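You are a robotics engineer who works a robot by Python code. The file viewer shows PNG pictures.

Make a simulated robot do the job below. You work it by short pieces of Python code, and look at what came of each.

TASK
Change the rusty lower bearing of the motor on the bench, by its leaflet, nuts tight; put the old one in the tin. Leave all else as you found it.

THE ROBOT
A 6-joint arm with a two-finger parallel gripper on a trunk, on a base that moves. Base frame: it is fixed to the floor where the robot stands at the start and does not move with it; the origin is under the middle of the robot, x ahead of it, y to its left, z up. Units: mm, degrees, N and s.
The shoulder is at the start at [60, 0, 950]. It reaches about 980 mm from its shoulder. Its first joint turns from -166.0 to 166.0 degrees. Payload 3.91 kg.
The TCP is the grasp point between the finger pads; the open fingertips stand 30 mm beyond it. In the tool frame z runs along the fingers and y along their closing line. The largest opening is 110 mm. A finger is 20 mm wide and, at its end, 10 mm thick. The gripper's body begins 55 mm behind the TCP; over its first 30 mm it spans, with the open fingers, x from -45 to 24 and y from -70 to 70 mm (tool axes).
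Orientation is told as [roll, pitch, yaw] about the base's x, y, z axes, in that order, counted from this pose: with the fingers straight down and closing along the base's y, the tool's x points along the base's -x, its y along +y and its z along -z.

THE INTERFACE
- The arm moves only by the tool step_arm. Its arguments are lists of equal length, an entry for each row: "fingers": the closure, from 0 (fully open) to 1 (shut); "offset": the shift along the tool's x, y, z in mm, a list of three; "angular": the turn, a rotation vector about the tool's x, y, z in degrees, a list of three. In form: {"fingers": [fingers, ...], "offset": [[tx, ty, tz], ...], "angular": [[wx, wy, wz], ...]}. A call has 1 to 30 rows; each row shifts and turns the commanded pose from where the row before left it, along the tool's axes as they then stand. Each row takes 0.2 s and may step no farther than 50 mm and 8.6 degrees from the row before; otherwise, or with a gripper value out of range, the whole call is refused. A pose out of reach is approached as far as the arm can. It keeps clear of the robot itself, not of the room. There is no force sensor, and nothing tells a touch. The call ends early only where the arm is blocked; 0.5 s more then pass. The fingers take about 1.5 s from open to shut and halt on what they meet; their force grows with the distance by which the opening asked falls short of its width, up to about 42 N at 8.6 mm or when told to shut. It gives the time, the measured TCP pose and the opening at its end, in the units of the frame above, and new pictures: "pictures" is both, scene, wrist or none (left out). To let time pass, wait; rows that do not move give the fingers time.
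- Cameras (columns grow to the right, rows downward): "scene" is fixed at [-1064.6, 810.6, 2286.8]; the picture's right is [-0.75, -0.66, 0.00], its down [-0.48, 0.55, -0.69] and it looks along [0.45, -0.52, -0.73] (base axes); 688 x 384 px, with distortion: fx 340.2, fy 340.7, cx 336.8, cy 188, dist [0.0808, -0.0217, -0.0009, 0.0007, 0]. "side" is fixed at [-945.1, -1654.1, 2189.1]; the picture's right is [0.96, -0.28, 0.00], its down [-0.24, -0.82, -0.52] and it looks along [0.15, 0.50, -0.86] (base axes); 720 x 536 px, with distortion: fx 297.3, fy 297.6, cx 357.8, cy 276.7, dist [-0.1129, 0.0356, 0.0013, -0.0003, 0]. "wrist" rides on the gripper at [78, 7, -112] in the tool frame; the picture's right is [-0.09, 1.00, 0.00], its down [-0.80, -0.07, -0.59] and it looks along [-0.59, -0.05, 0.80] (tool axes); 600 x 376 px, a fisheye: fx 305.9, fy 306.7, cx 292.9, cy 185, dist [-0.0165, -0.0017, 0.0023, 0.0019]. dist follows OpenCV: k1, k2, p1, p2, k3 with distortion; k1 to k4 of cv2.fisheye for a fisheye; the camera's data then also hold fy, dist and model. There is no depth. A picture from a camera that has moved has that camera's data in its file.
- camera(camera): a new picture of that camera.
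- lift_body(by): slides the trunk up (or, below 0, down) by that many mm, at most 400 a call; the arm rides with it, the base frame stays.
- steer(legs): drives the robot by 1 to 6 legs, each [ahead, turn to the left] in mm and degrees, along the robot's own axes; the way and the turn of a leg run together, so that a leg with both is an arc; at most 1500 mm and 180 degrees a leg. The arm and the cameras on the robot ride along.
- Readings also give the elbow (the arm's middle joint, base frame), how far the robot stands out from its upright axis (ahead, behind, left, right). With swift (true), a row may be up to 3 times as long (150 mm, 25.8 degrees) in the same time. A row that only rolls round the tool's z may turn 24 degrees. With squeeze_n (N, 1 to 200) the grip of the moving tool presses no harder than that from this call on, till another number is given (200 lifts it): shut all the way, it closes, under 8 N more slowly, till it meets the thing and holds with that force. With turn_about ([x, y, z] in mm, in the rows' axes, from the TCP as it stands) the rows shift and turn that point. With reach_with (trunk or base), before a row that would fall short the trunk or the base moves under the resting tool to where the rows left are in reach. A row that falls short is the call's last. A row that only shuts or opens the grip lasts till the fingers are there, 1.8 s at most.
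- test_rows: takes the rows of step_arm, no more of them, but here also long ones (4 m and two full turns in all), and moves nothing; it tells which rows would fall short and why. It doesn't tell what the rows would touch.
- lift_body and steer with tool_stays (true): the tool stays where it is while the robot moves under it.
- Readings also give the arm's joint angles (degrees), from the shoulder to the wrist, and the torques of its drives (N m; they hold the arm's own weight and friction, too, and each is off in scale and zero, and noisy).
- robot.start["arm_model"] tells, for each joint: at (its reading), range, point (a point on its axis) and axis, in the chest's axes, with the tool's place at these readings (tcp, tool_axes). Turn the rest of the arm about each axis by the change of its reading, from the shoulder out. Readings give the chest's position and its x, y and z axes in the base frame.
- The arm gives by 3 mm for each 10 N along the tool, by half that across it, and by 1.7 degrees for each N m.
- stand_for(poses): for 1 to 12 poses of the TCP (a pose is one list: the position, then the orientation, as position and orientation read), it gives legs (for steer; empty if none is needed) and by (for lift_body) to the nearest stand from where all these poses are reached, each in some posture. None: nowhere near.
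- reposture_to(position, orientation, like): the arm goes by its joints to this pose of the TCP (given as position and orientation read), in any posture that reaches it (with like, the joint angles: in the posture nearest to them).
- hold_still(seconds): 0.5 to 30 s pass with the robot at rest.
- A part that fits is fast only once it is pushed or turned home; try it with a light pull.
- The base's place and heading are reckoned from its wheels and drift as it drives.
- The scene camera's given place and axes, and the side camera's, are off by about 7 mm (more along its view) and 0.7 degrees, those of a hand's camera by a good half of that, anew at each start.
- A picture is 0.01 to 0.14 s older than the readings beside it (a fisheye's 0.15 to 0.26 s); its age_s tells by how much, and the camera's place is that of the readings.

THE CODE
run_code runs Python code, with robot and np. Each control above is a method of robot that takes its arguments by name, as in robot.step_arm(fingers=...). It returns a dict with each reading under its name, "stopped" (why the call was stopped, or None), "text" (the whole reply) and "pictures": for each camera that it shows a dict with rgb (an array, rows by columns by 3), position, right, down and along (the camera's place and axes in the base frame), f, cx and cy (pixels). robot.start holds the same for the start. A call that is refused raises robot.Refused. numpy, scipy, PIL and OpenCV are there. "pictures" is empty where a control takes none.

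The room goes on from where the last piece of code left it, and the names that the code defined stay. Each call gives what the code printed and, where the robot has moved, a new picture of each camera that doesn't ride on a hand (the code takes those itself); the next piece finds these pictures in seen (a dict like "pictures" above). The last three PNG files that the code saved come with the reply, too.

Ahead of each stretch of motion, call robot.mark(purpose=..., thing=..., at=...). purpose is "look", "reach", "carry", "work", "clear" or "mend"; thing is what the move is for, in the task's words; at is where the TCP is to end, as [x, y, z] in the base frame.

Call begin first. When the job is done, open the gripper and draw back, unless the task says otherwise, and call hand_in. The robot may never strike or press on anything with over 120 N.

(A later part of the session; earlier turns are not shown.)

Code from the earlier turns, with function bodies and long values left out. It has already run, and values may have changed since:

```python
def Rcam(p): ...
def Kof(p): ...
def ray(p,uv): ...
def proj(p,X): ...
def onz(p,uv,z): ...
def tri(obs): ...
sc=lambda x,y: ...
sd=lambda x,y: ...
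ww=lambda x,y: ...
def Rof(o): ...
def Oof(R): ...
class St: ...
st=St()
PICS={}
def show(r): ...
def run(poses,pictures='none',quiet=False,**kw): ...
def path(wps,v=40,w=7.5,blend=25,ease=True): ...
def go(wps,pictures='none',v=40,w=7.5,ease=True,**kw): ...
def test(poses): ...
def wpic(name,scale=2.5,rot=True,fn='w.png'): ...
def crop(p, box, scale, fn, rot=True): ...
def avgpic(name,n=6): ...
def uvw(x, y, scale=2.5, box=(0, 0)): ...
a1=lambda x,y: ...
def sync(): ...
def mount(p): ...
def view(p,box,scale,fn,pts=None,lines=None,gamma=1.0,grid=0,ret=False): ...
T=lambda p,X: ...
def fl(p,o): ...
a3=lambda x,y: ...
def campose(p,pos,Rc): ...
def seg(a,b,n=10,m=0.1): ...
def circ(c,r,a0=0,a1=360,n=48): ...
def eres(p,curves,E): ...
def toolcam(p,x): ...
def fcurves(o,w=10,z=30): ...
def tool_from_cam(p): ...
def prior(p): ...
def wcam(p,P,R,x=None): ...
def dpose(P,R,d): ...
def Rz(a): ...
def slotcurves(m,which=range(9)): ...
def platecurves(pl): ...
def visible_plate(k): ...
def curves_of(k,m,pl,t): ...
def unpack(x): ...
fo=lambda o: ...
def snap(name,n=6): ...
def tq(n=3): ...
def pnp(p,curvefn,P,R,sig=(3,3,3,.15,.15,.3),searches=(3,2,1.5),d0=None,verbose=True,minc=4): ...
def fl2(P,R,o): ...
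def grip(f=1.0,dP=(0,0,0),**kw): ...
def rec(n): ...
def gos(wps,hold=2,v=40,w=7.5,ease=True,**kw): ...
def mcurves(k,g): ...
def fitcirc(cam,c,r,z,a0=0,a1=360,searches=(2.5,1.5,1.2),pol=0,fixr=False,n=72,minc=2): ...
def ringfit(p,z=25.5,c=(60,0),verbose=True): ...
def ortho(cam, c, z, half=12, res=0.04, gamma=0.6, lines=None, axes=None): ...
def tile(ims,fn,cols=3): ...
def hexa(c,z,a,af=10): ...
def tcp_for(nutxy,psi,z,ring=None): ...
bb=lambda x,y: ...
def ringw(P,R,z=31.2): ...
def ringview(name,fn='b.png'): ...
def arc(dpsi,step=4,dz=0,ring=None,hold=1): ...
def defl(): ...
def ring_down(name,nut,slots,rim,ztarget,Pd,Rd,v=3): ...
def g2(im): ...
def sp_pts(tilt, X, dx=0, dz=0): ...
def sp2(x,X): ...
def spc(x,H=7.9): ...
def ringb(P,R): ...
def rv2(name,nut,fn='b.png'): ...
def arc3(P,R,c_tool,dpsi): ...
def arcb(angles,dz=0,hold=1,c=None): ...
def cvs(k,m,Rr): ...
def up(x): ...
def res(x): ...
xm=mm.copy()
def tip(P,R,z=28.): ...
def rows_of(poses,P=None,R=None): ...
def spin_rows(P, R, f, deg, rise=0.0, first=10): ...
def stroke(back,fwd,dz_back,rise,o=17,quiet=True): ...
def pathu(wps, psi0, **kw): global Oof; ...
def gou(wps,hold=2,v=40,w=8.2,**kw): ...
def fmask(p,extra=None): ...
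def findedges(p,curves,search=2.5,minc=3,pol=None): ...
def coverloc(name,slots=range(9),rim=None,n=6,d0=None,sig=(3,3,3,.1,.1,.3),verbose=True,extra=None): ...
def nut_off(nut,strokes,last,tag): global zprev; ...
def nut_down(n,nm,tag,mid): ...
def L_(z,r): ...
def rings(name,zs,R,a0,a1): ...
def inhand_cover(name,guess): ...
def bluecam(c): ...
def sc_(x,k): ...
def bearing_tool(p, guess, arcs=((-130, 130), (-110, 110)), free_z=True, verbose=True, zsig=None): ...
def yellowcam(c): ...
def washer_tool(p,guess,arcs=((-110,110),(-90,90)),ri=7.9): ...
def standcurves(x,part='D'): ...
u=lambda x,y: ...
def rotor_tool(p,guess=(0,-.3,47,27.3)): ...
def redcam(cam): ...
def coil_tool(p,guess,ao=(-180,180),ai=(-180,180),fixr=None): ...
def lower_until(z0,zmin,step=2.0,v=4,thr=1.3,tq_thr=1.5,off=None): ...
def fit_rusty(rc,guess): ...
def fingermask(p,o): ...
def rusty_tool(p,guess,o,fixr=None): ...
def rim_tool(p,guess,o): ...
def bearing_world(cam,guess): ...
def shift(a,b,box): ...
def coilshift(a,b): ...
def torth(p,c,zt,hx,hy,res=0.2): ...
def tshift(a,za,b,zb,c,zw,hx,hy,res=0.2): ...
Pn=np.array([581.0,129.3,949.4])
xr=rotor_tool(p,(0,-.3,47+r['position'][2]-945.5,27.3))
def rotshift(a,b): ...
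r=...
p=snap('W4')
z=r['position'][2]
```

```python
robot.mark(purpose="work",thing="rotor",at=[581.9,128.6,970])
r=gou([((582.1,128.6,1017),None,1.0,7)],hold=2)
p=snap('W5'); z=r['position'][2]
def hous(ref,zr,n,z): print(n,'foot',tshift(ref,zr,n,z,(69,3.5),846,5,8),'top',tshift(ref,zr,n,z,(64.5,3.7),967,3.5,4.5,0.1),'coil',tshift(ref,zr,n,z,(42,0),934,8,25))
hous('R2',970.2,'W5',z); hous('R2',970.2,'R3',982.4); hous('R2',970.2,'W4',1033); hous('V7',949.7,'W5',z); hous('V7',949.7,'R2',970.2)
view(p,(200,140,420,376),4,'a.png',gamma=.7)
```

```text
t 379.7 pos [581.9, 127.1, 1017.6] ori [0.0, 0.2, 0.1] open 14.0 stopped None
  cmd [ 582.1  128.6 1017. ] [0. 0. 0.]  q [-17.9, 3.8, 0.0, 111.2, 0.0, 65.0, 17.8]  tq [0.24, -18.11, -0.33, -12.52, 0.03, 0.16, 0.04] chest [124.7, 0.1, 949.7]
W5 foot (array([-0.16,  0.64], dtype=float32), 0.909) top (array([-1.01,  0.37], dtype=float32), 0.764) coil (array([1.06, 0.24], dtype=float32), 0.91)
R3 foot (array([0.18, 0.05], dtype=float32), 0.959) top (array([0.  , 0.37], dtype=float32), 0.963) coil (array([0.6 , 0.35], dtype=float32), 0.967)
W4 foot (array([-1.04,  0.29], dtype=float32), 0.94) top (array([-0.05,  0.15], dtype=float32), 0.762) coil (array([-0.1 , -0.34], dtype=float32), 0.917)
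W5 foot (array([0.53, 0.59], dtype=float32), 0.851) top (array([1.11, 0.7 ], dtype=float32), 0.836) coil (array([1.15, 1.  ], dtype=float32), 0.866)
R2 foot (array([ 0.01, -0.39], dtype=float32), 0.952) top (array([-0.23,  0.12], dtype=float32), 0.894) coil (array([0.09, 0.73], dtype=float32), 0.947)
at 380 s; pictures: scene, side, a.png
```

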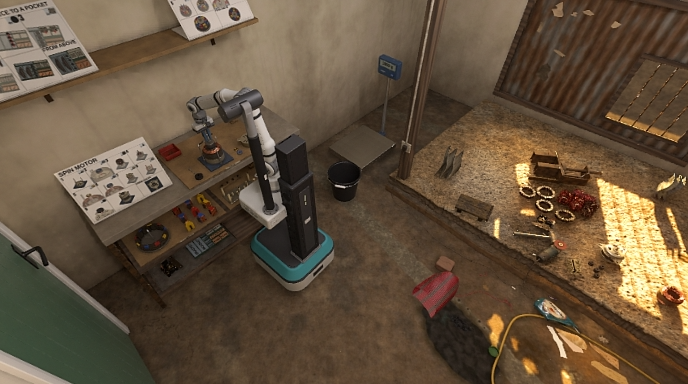

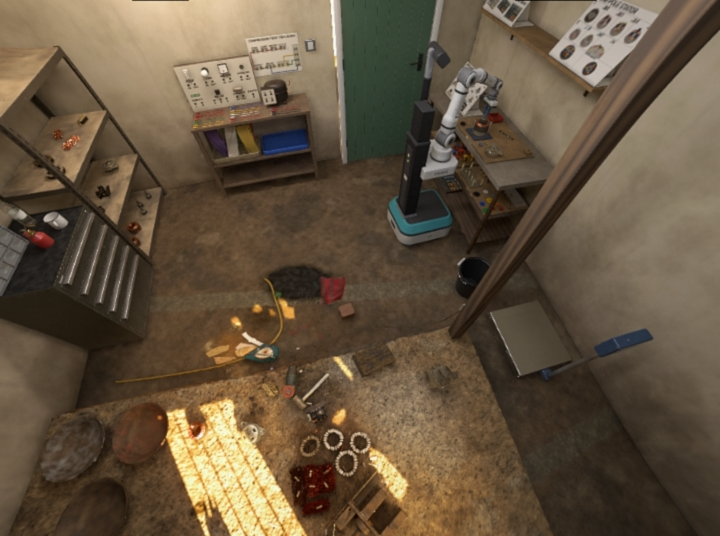

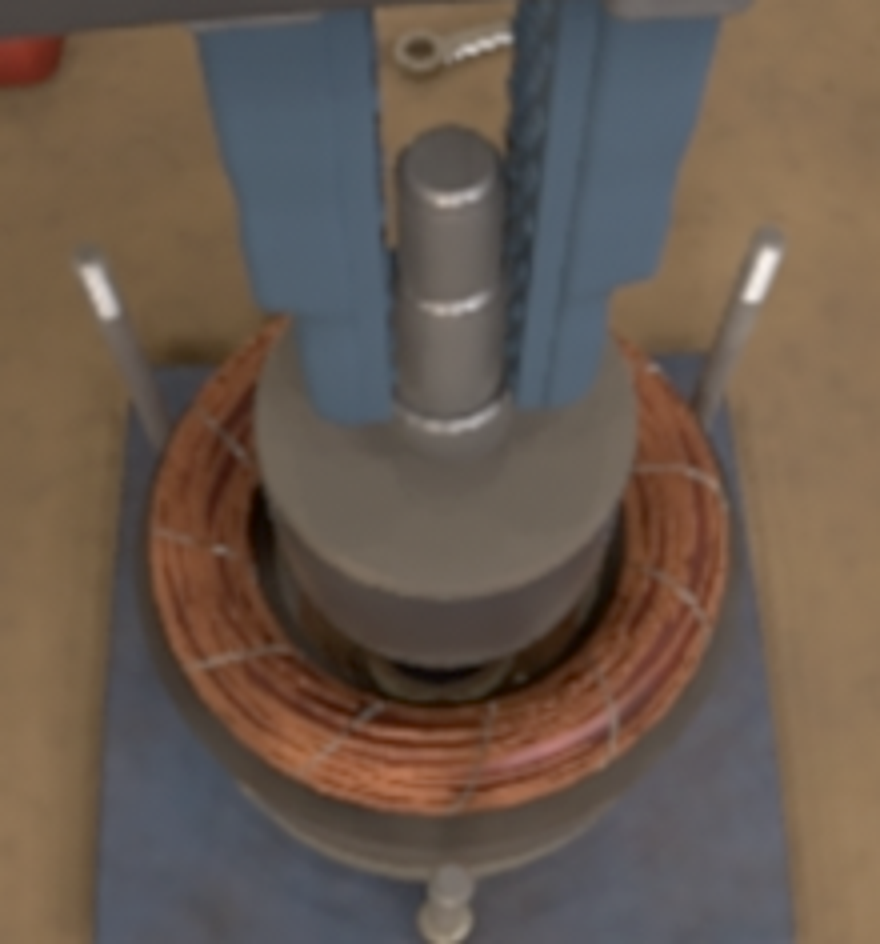

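```python
r=gou([((581.9,128.9,1006),None,1.0,4)],hold=1)
if r['position'][2]<1007.6:
    r=gou([((581.6,128.8,984),None,1.0,7)],hold=2)
    p=snap('W6'); z=r['position'][2]; hous('R3',982.4,'W6',z); hous('R2',970.2,'W6',z); rotshift('W5','W6')
    tile([view(PICS[n],(200,140,420,376),3.4,None,ret=True,gamma=.7) for n in ('R3','W6')],'a.png',2)
```

```text
t 380.9 pos [580.4, 128.6, 1006.6] ori [0.0, 0.1, 0.1] open 14.0 stopped None
  cmd [ 581.9  128.9 1006. ] [0. 0. 0.]  q [-18.0, 4.4, 0.0, 112.5, 0.0, 63.2, 17.9]  tq [0.58, -17.64, -0.17, -11.96, 0.07, 0.03, 0.01] chest [124.7, 0.1, 949.7]
t 382.5 pos [580.3, 127.5, 985.1] ori [0.0, 0.2, 0.1] open 14.0 stopped None
  cmd [581.6 128.8 984. ] [0. 0. 0.]  q [-18.0, 5.6, 0.0, 114.7, 0.0, 59.8, 17.9]  tq [0.74, -19.15, -0.06, -11.24, 0.05, -0.03, 0.03] chest [124.7, 0.1, 949.7]
W6 foot (array([-0.19, -0.63], dtype=float32), 0.986) top (array([-0.11, -1.09], dtype=float32), 0.971) coil (array([ 0.08, -1.73], dtype=float32), 0.964)
W6 foot (array([-0.03, -0.59], dtype=float32), 0.978) top (array([-0.07, -0.74], dtype=float32), 0.933) coil (array([ 0.69, -1.39], dtype=float32), 0.951)
W5 -> W6 top (array([ 0.02, -0.03], dtype=float32), 0.993) step (array([-0.03, -0.02], dtype=float32), 0.999) collar (array([-0.01,  0.  ], dtype=float32), 0.999) edge (array([-0.4 , -0.18], dtype=float32), 0.958)
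at 383 s; pictures: scene, side, a.png
```

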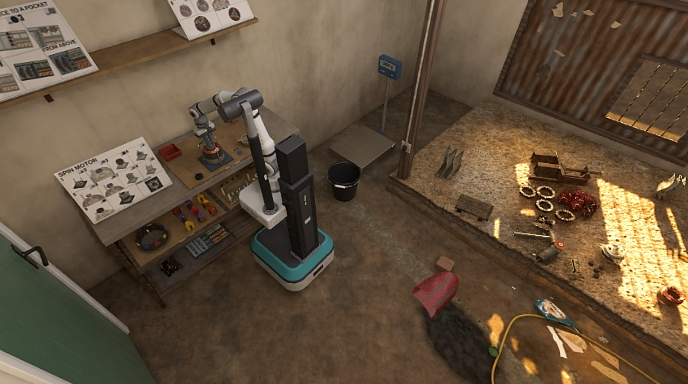

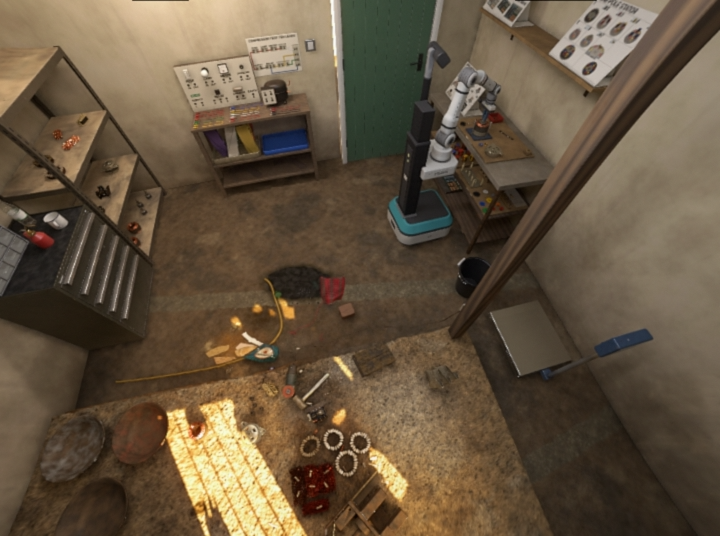

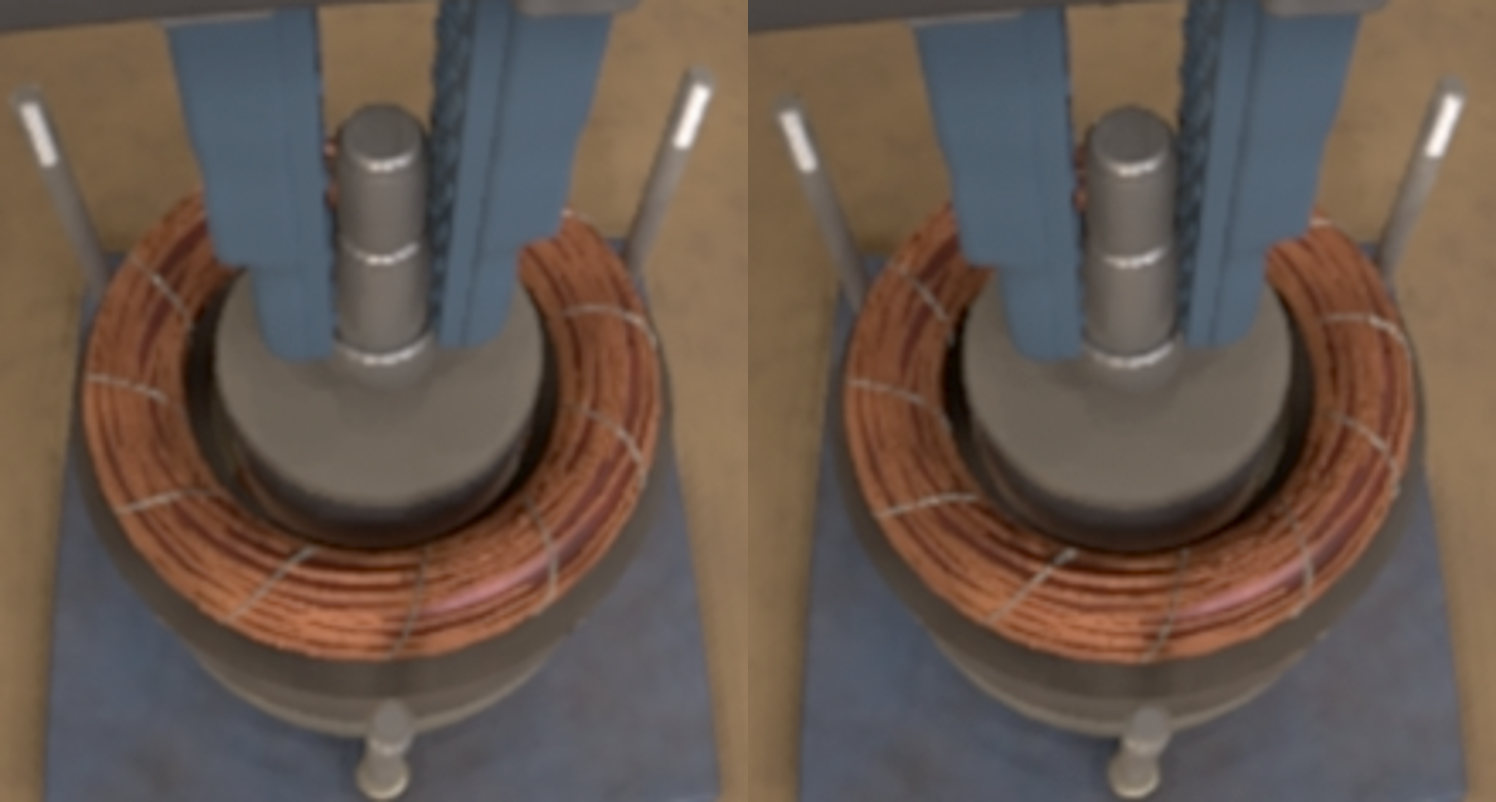

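```python
r=gou([((582.0,128.3,982),None,1.0,2)],hold=1)
r=lower_until(978,966,step=3,v=2.5,thr=1.3,tq_thr=1.5,off=0.5)
p=snap('W7'); z=r['position'][2]; hous('R2',970.2,'W7',z); rotshift('W6','W7')
print('studR',shift('R2','W7',(395,138,420,175)),'studL',shift('R2','W7',(195,145,222,182)))
tile([view(PICS[n],(190,130,430,376),3.1,None,ret=True,gamma=.7) for n in ('R2','W7')],'a.png',2)
```

```text
t 383.4 pos [580.1, 129.3, 983.5] ori [0.0, 0.1, 0.1] open 14.0 stopped None
  cmd [582.  128.3 982. ] [0. 0. 0.]  q [-18.0, 5.8, 0.0, 114.8, 0.0, 59.5, 17.9]  tq [0.32, -17.71, -0.17, -11.93, 0.0, -0.04, 0.06] chest [124.7, 0.1, 949.7]
cmd z 978 pos [580.1, 129.9, 978.3] short -0.2 dtq [-0.25 -0.39 -0.01  0.61 -0.03  0.02 -0.01] open 14.0
cmd z 975 pos [580.2, 128.7, 976.4] short 0.9 dtq [ 0.4  -1.11  0.21  0.59  0.1   0.13 -0.02] open 14.0
cmd z 972 pos [580.2, 128.9, 973.2] short 0.7 dtq [ 0.18 -1.15 -0.06  0.54 -0.13  0.24  0.04] open 14.0
cmd z 969 pos [581.3, 126.7, 969.5] short 0.0 dtq [ 0.4  -1.4   0.11  0.7  -0.08  0.   -0.05] open 14.0
cmd z 966 pos [581.3, 127.2, 969.5] short 3.0 dtq [-0.35  2.55 -0.19  3.33  0.06 -0.18 -0.02] open 14.0
W7 foot (array([0.37, 0.34], dtype=float32), 0.971) top (array([0.68, 0.09], dtype=float32), 0.98) coil (array([ 1.09, -0.31], dtype=float32), 0.956)
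W6 -> W7 top (array([ 0.19, -0.19], dtype=float32), 0.82) step (array([ 0.  , -0.02], dtype=float32), 0.999) collar (array([ 0.05, -0.04], dtype=float32), 0.998) edge (array([-0.21, -2.25], dtype=float32), 0.971)
studR (array([0.77, 1.33], dtype=float32), 0.992) studL (array([-0.06,  0.37], dtype=float32), 0.983)
at 388 s; pictures: scene, side, a.png
```

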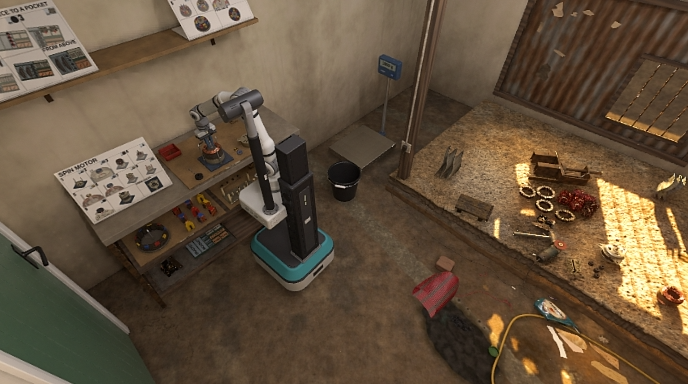

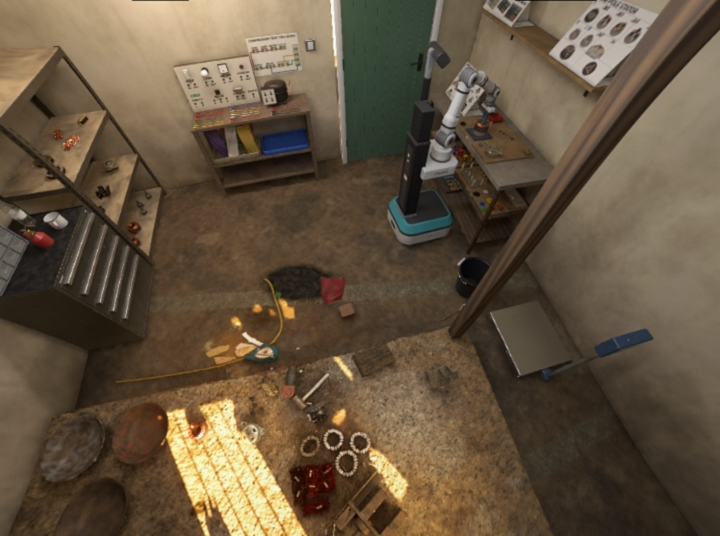

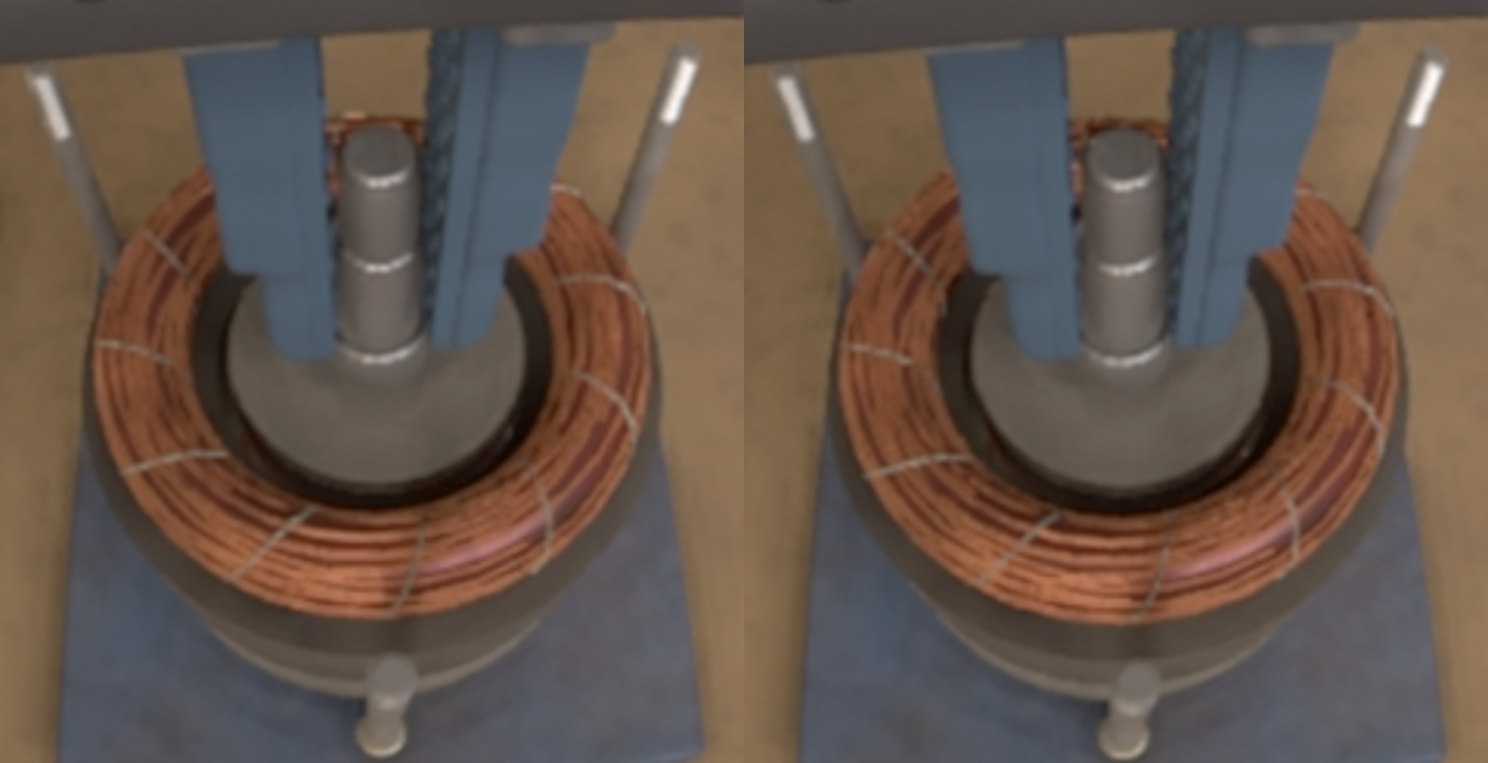

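```python
rec('rotor_back')
robot.mark(purpose="clear",thing="rotor",at=[582,128.3,1016])
Pn=np.array([582.0,128.3,969.3])
r=run([(Pn,st.R.copy(),1.0),(Pn,st.R.copy(),fo(34)),(Pn,st.R.copy(),fo(34))],quiet=True); p=snap('W8'); rotshift('W7','W8')
r=gou([((582,128.3,1018),None,fo(34),30)],hold=0,quiet=True)
robot.mark(purpose="reach",thing="brass washer",at=[562,-12,861.6])
r=gou([((566,10,1015),None,fo(36),42),((562,-12,960),None,fo(36),40),((562,-12,884),None,fo(36),28)],hold=3)
p=snap('X1')
view(p,(200,140,420,376),4,'a.png',gamma=.7)
```

```text
W7 -> W8 top (array([-0.98,  0.32], dtype=float32), 0.591) step (array([-1.07,  0.08], dtype=float32), 0.971) collar (array([-0.87, -0.25], dtype=float32), 0.942) edge (array([-0.74, -0.58], dtype=float32), 0.994)
t 393.3 pos [560.0, -10.6, 882.5] ori [0.0, -0.1, 0.1] open 36.1 stopped None
  cmd [562. -12. 884.] [0. 0. 0.]  q [1.8, 9.1, 0.0, 128.9, 0.1, 41.8, -2.0]  tq [0.34, -15.01, -0.22, -7.44, 0.04, 0.07, 0.05] chest [125.2, 1.2, 948.6]
at 393 s; pictures: scene, side, a.png
```

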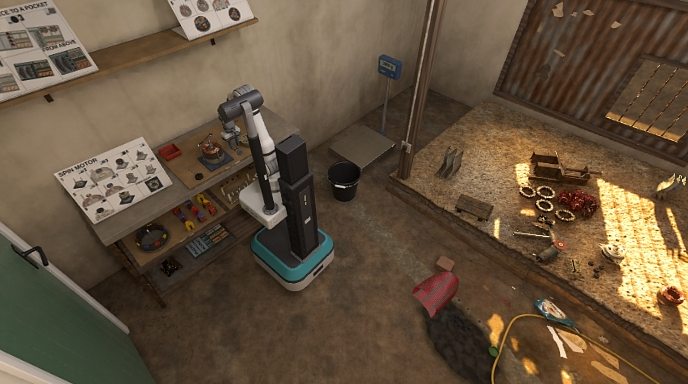

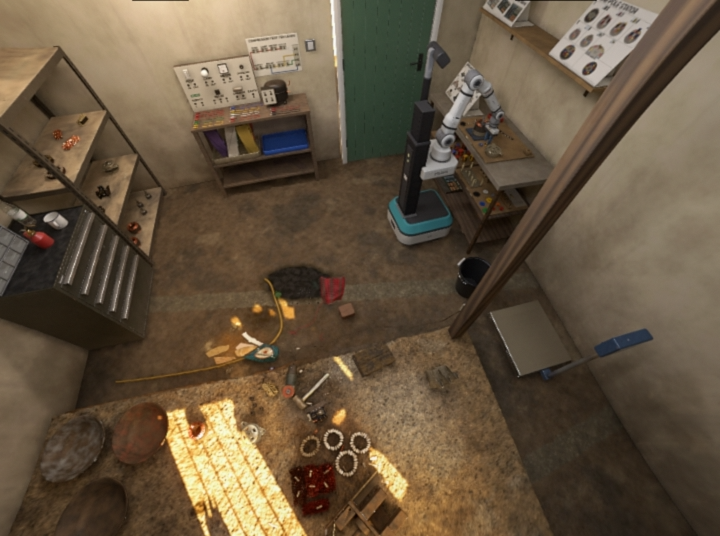

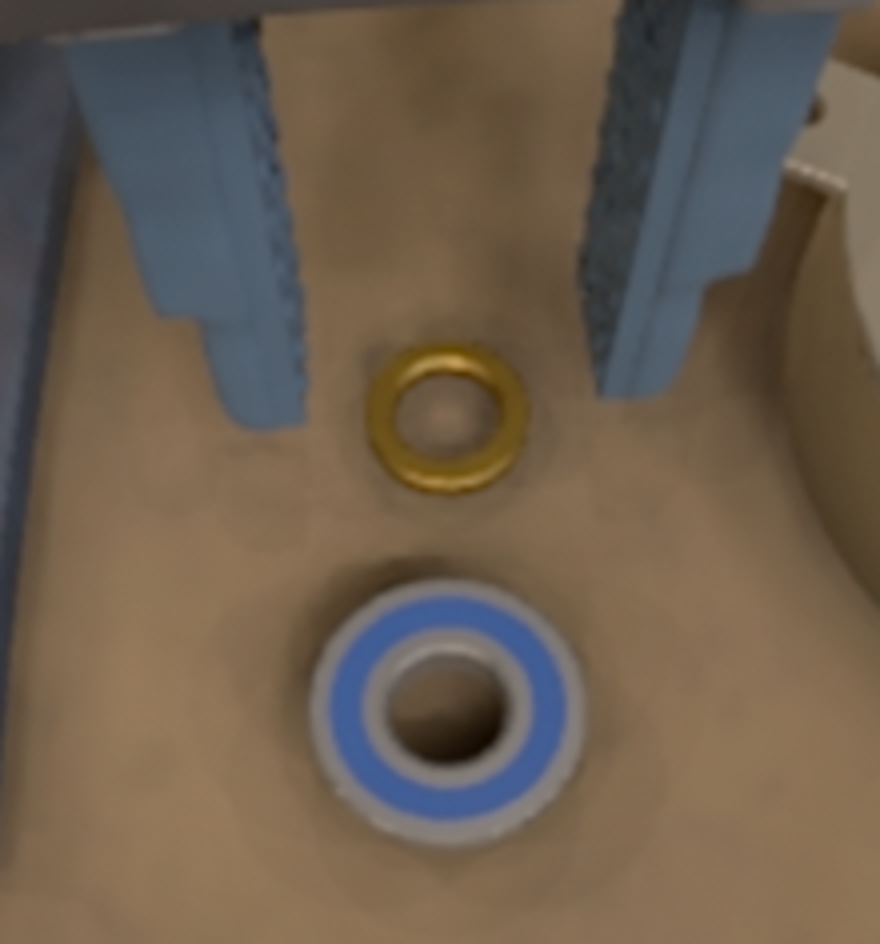

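```python
xw=washer_tool(p,(0,-.3,48.4),arcs=((-180,180),(-180,180)))
for n in ('Q2','Q3','Q4','Q5'): print(n,PICS[n]['cmdP'],PICS[n]['tcp'],end=' '); washer_tool(PICS[n],(0,-.3,26.8))
dx=-(xw[0]-0.3); dy=xw[1]+0.3; print(dx,dy)
r=gou([((562+dx,-12+dy,862.2),None,fo(32),8)],hold=2)
p=snap('X2'); washer_tool(p,(0,-.3,26.8))
```

```text
washer [ 0.61 -0.46 12.09  7.09] 0.5
Q2 [580.72 128.74 967.5 ] [578.5 129.  969. ] washer [ 1.53 -0.32 11.7   6.92] 0.46
Q3 [ 580.72  128.74 1021.5 ] [ 579.   128.9 1021.9] washer [ 1.63 -0.13 11.62  6.97] 0.55
Q4 [562.  -12.  861.6] [560.2 -11.2 862.3] washer [ 1.19 -0.03 12.    6.94] 0.44
Q5 [562.  -12.  861.6] [560.8 -10.7 862. ] washer [ 0.63 -0.12 12.14  7.06] 0.46
-0.3096766547703072 -0.16319137209225443
t 394.6 pos [561.3, -11.5, 862.8] ori [0.0, -0.1, 0.1] open 31.7 stopped None
  cmd [561.69 -12.16 862.2 ] [0. 0. 0.]  q [1.9, 11.5, 0.0, 130.2, 0.1, 38.2, -2.1]  tq [0.25, -15.17, -0.24, -6.51, 0.03, 0.02, 0.03] chest [125.1, 1.2, 948.6]
washer [ 0.91  0.61 12.12  7.11] 0.47
at 395 s; pictures: scene, side
```

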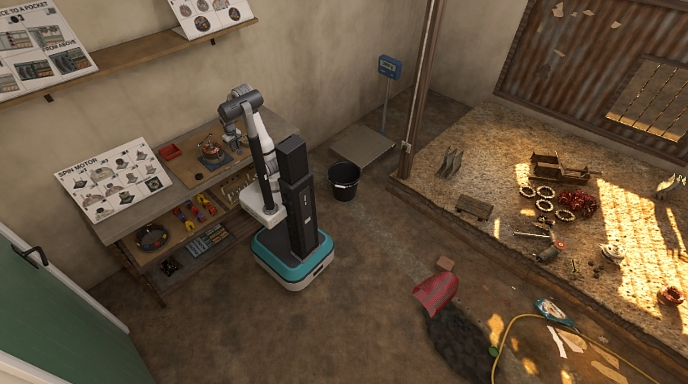

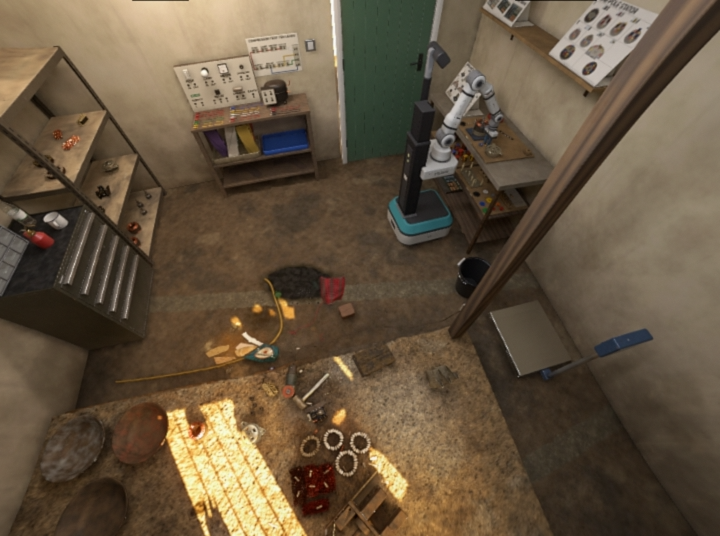

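```python
r=grip(1.0,dP=(0,0.3,-0.5)); r=run([(st.P,st.R,1.0)],quiet=True); rec('w_on2'); p=snap('X3'); washer_tool(p,(0,-.3,26.8))
if 21.5<r['opening']<23.5:
    robot.mark(purpose="carry",thing="brass washer",at=[580.8,128.8,967.8])
    r=gou([((562,-12,900),None,1.0,20),((564,-4,1016),None,1.0,42),((579,116,1024),None,1.0,40),((580.8,128.8,1016),None,1.0,10)],hold=3)
    p=snap('X4'); washer_tool(p,(0,-.3,26.8))
    tile([view(PICS[n],(265,185,360,290),7,None,ret=True,gamma=.7) for n in ('Q3','X4')],'a.png',2)
```

```text
t 395.5 pos [561.4, -11.5, 862.6] ori [0.0, -0.1, 0.1] open 22.8 stopped None
  cmd [561.69 -11.86 861.7 ] [0. 0. 0.]  q [1.9, 11.6, 0.0, 130.1, 0.1, 38.2, -2.1]  tq [-0.01, -15.06, -0.08, -6.84, 0.03, 0.05, 0.05] chest [125.1, 1.2, 948.6]
washer [ 1.08 -0.17 12.    6.87] 0.49
t 398.7 pos [580.8, 128.7, 1017.3] ori [0.0, -0.1, 0.1] open 22.8 stopped None
  cmd [ 580.8  128.8 1016. ] [0. 0. 0.]  q [-18.0, 3.8, 0.0, 111.5, 0.1, 64.5, 17.8]  tq [-0.03, -14.67, -0.24, -9.03, 0.0, 0.09, 0.02] chest [125.1, 1.2, 948.6]
washer [ 1.81 -0.22 11.34  7.23] 0.57
at 399 s; pictures: scene, side, a.png
```

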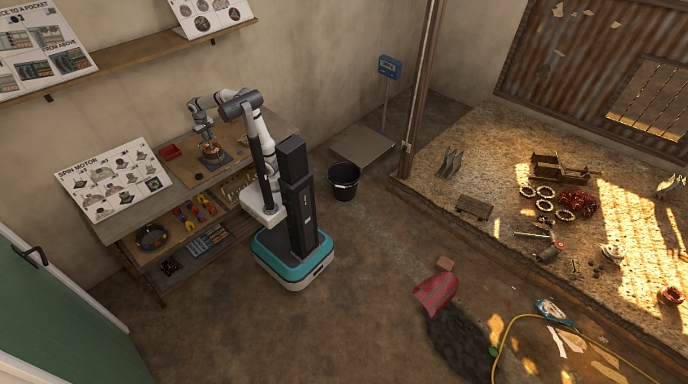

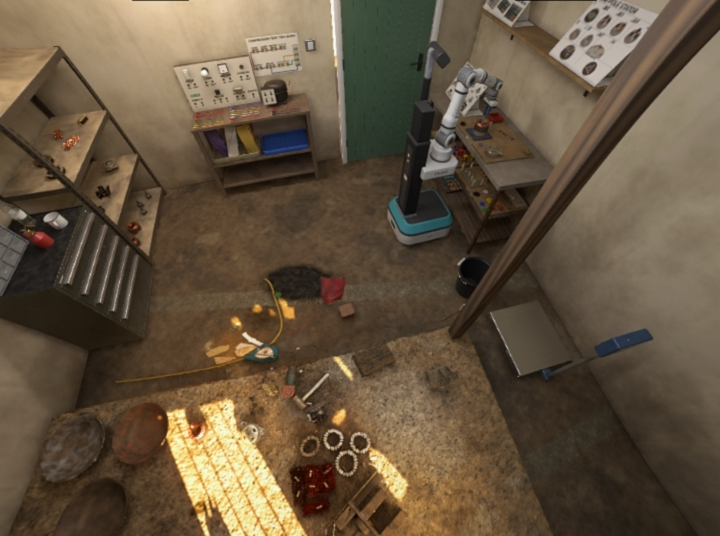

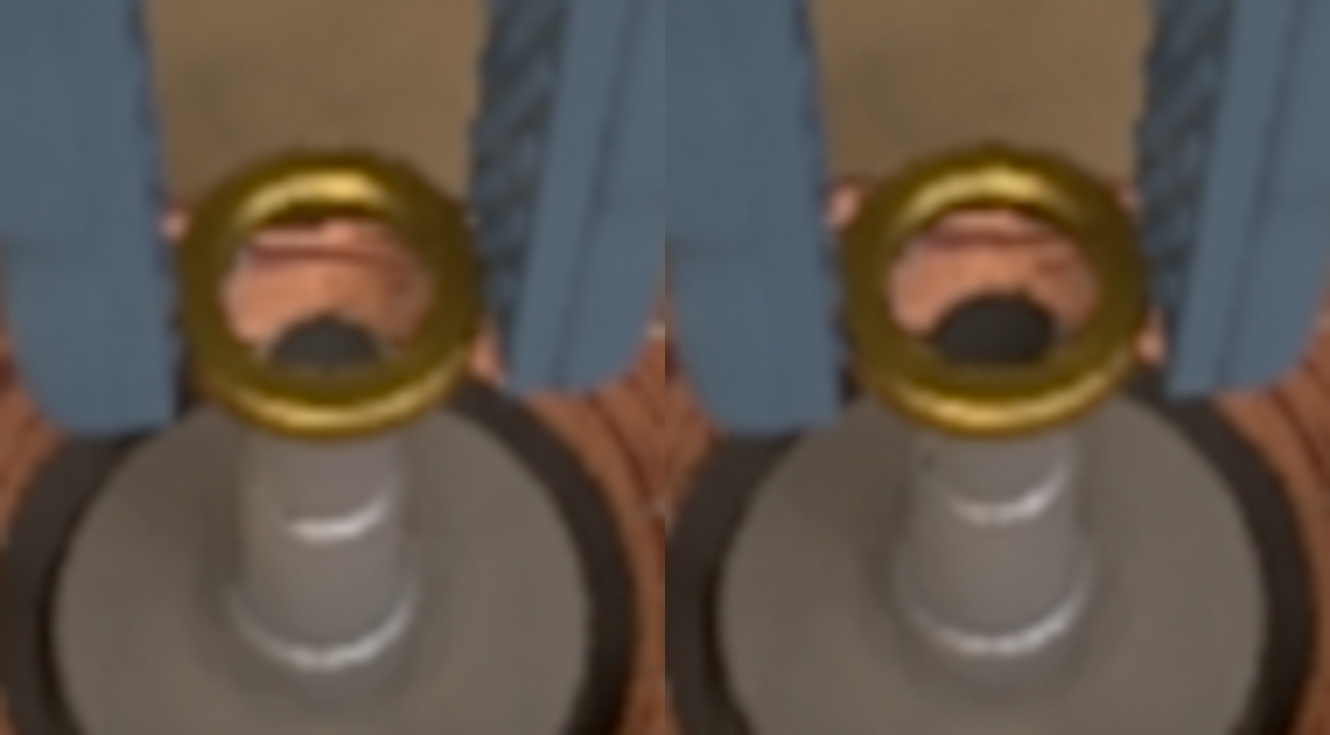

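```python
print('step',tshift('Q3',1021.7,'X4',1016.7,(6,-.3),960,3,7,0.1),'collar',tshift('Q3',1021.7,'X4',1016.7,(7,-.3),937.7,4,9,0.1), 'washer',shift('Q3','X4',(295,237,330,249)))
hous('Q3',1021.7,'X4',1016.7); hous('Q2',968.3,'X4',1016.7)
robot.mark(purpose="work",thing="brass washer",at=[580.8,128.8,967.8])
r=gou([((580.6,128.7,995),None,1.0,7)],hold=2); p=snap('X5'); z=r['position'][2]; hous('Q2',968.3,'X5',z)
tile([view(PICS[n],(265,155,360,290),6,None,ret=True,gamma=.7) for n in ('Q2','X5')],'a.png',2)
```

```text
step (array([ 0.52, -0.54], dtype=float32), 0.939) collar (array([ 0.59, -0.41], dtype=float32), 0.978) washer (array([-0.06, -0.37], dtype=float32), 0.946)
X4 foot (array([ 0.43, -0.01], dtype=float32), 0.98) top (array([0.74, 0.22], dtype=float32), 0.948) coil (array([ 0.88, -0.48], dtype=float32), 0.954)
X4 foot (array([ 0.72, -0.23], dtype=float32), 0.865) top (array([-0.47, -0.18], dtype=float32), 0.879) coil (array([ 1.1 , -0.61], dtype=float32), 0.923)
t 400.2 pos [579.2, 129.9, 996.5] ori [0.0, -0.1, 0.1] open 22.8 stopped None
  cmd [580.6 128.7 995. ] [0. 0. 0.]  q [-18.0, 4.8, 0.0, 113.9, 0.1, 61.2, 17.9]  tq [0.42, -14.11, -0.21, -9.2, 0.05, 0.19, 0.03] chest [125.2, 1.2, 948.6]
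X5 foot (array([-0.33, -0.29], dtype=float32), 0.974) top (array([-0.88, -0.24], dtype=float32), 0.921) coil (array([-0.31, -0.66], dtype=float32), 0.948)
at 400 s; pictures: scene, side, a.png
```

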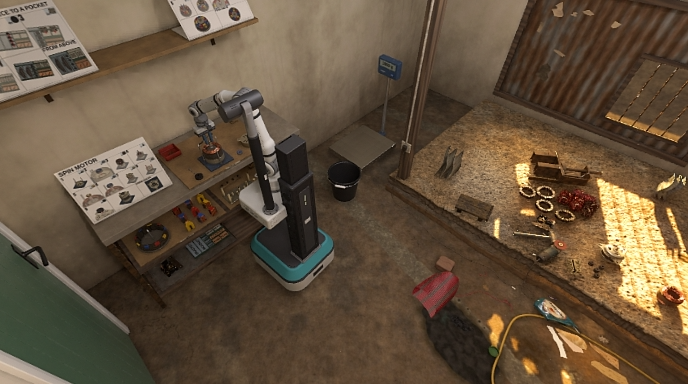

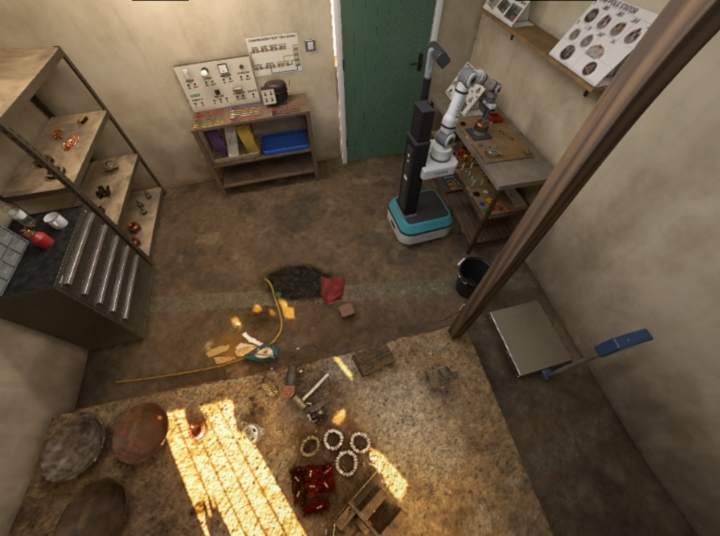

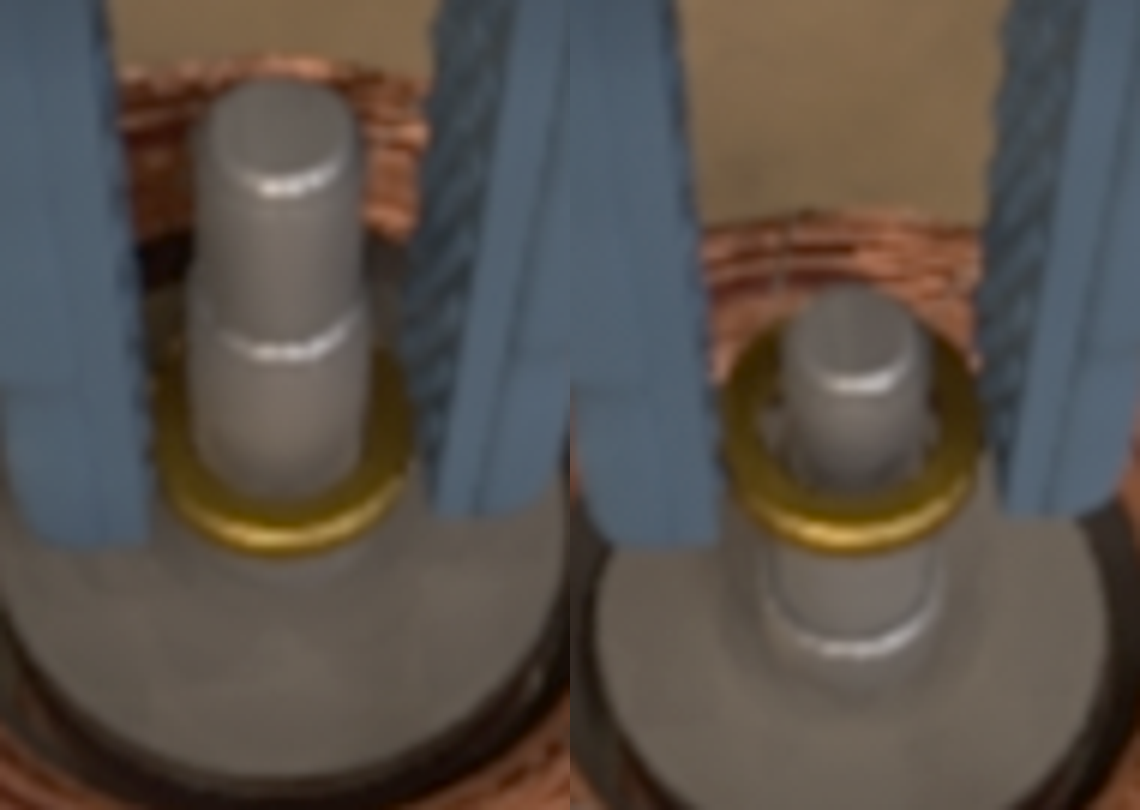

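```python
r=gou([((580.9,128.55,987),None,1.0,3)],hold=2); p=snap('X6'); s=shift('X5','X6',(295,237,330,249)); print('washer',s)
if abs(s[0][1])<0.7 and r['position'][2]<989:
    r=gou([((580.9,128.55,972),None,1.0,6),((580.9,128.55,967.0),None,1.0,2.5)],hold=2); p=snap('X7'); print('washer',shift('X5','X7',(295,237,330,249)))
    tile([view(PICS[n],(265,155,360,290),6,None,ret=True,gamma=.7) for n in ('Q2','X7')],'a.png',2)
else:
    tile([view(PICS[n],(265,155,360,290),6,None,ret=True,gamma=.7) for n in ('X5','X6')],'a.png',2)
```

```text
t 401.5 pos [579.9, 128.9, 986.2] ori [0.0, -0.1, 0.1] open 22.8 stopped None
  cmd [580.9  128.55 987.  ] [0. 0. 0.]  q [-17.9, 5.4, 0.0, 114.6, 0.1, 59.9, 17.8]  tq [-0.11, -14.9, -0.2, -8.37, -0.09, -0.04, 0.07] chest [125.1, 1.2, 948.6]
washer (array([-0.04,  0.  ], dtype=float32), 0.99)
t 403.2 pos [579.7, 128.5, 967.6] ori [0.0, -0.1, 0.1] open 22.8 stopped None
  cmd [580.9  128.55 967.  ] [0. 0. 0.]  q [-18.0, 6.6, 0.0, 116.4, 0.1, 56.8, 17.8]  tq [0.1, -14.25, -0.24, -8.91, -0.01, 0.13, 0.06] chest [125.1, 1.2, 948.6]
washer (array([ 0.08, -0.03], dtype=float32), 0.98)
at 403 s; pictures: scene, side, a.png
```

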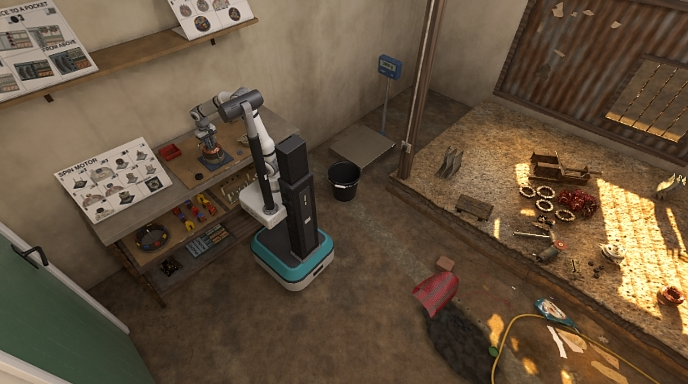

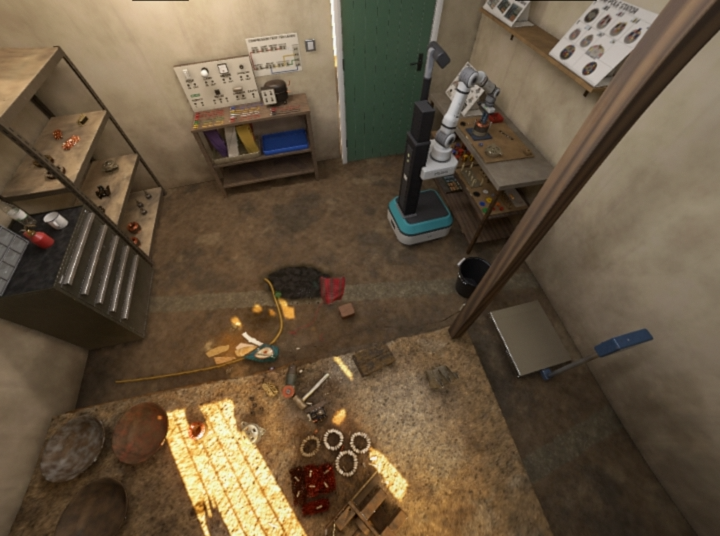

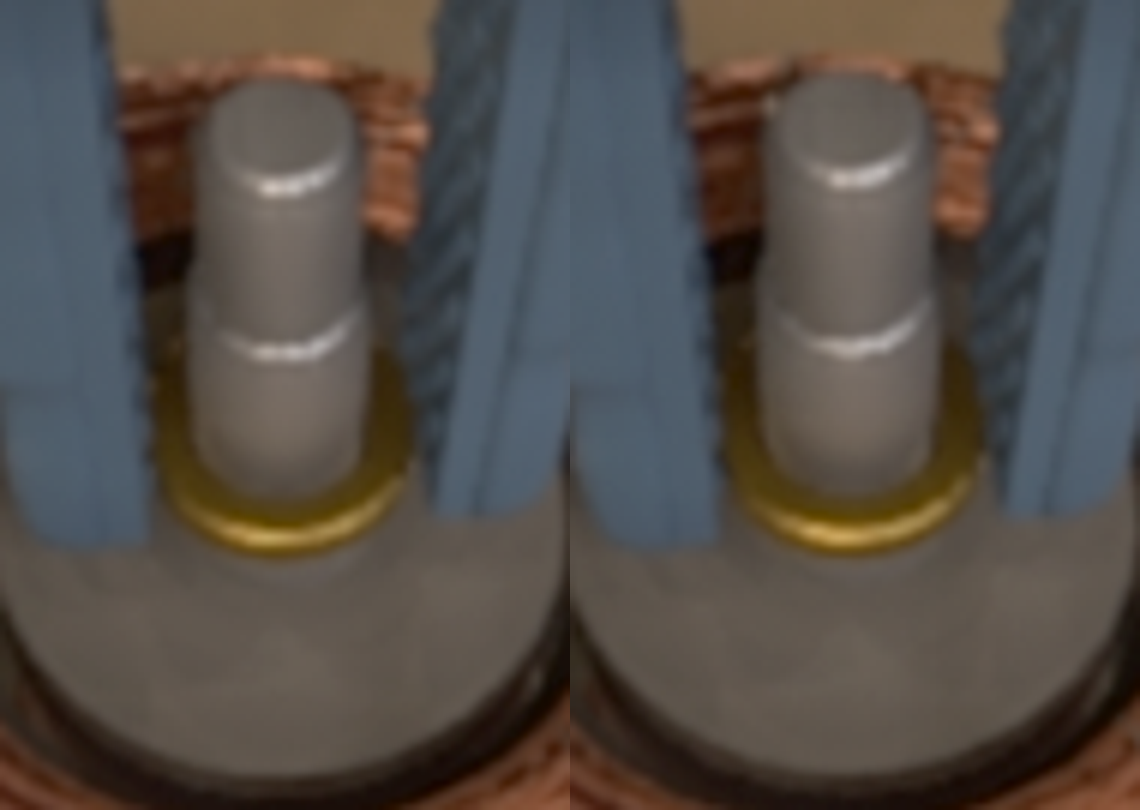

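```python
rec('w_back')
robot.mark(purpose="clear",thing="brass washer",at=[580.9,128.55,1018])
r=run([(st.P.copy(),st.R.copy(),fo(36))]*2,quiet=True); p=snap('X8')
r=gou([((580.9,128.55,1018),None,fo(40),30)],hold=0,quiet=True)
robot.mark(purpose="reach",thing="upper bearing",at=[517,-8,862.5])
r=gou([((528,12,1014),None,fo(48),42),((517,-8,960),None,fo(48),40),((517,-8,890),None,fo(48),28)],hold=3)
p=snap('Y1'); xb=bearing_tool(p,(0,-.3,r['position'][2]-842.7),arcs=((-180,180),(-180,180)))
for n in ('P3','P4','P5'): print(n,PICS[n]['cmdP'],PICS[n]['tcp'],end=' '); bearing_tool(PICS[n],(0.3,-.2,20))
tile([view(PICS['X8'],(255,155,370,290),5,None,ret=True,gamma=.7),view(PICS['Y1'],(255,175,370,310),5,None,ret=True,gamma=.7)],'a.png',2)
```

```text
t 407.4 pos [515.7, -8.2, 889.9] ori [0.1, -0.1, 0.1] open 47.8 stopped None
  cmd [517.  -8. 890.] [0. 0. 0.]  q [1.6, 2.9, 0.0, 135.7, 0.4, 41.3, -2.0]  tq [0.2, -11.77, -0.1, -7.23, 0.07, 0.14, 0.01] chest [125.1, 1.2, 948.6]
bearing in tool [ 0.39  0.51 47.  ] rms 0.09 81
P3 [581.32 128.74 972.9 ] [578.4 128.6 971.7] bearing in tool [ 0.26 -0.21 20.05] rms 0.15 81
P4 [ 581.32  128.74 1022.9 ] [ 579.9  128.4 1022.7] bearing in tool [ 0.28 -0.22 19.99] rms 0.15 81
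P5 [517.   -8.  862.3] [516.   -6.4 862.1] bearing in tool [ 0.31 -0.24 19.1 ] rms 0.09 81
at 407 s; pictures: scene, side, a.png
```

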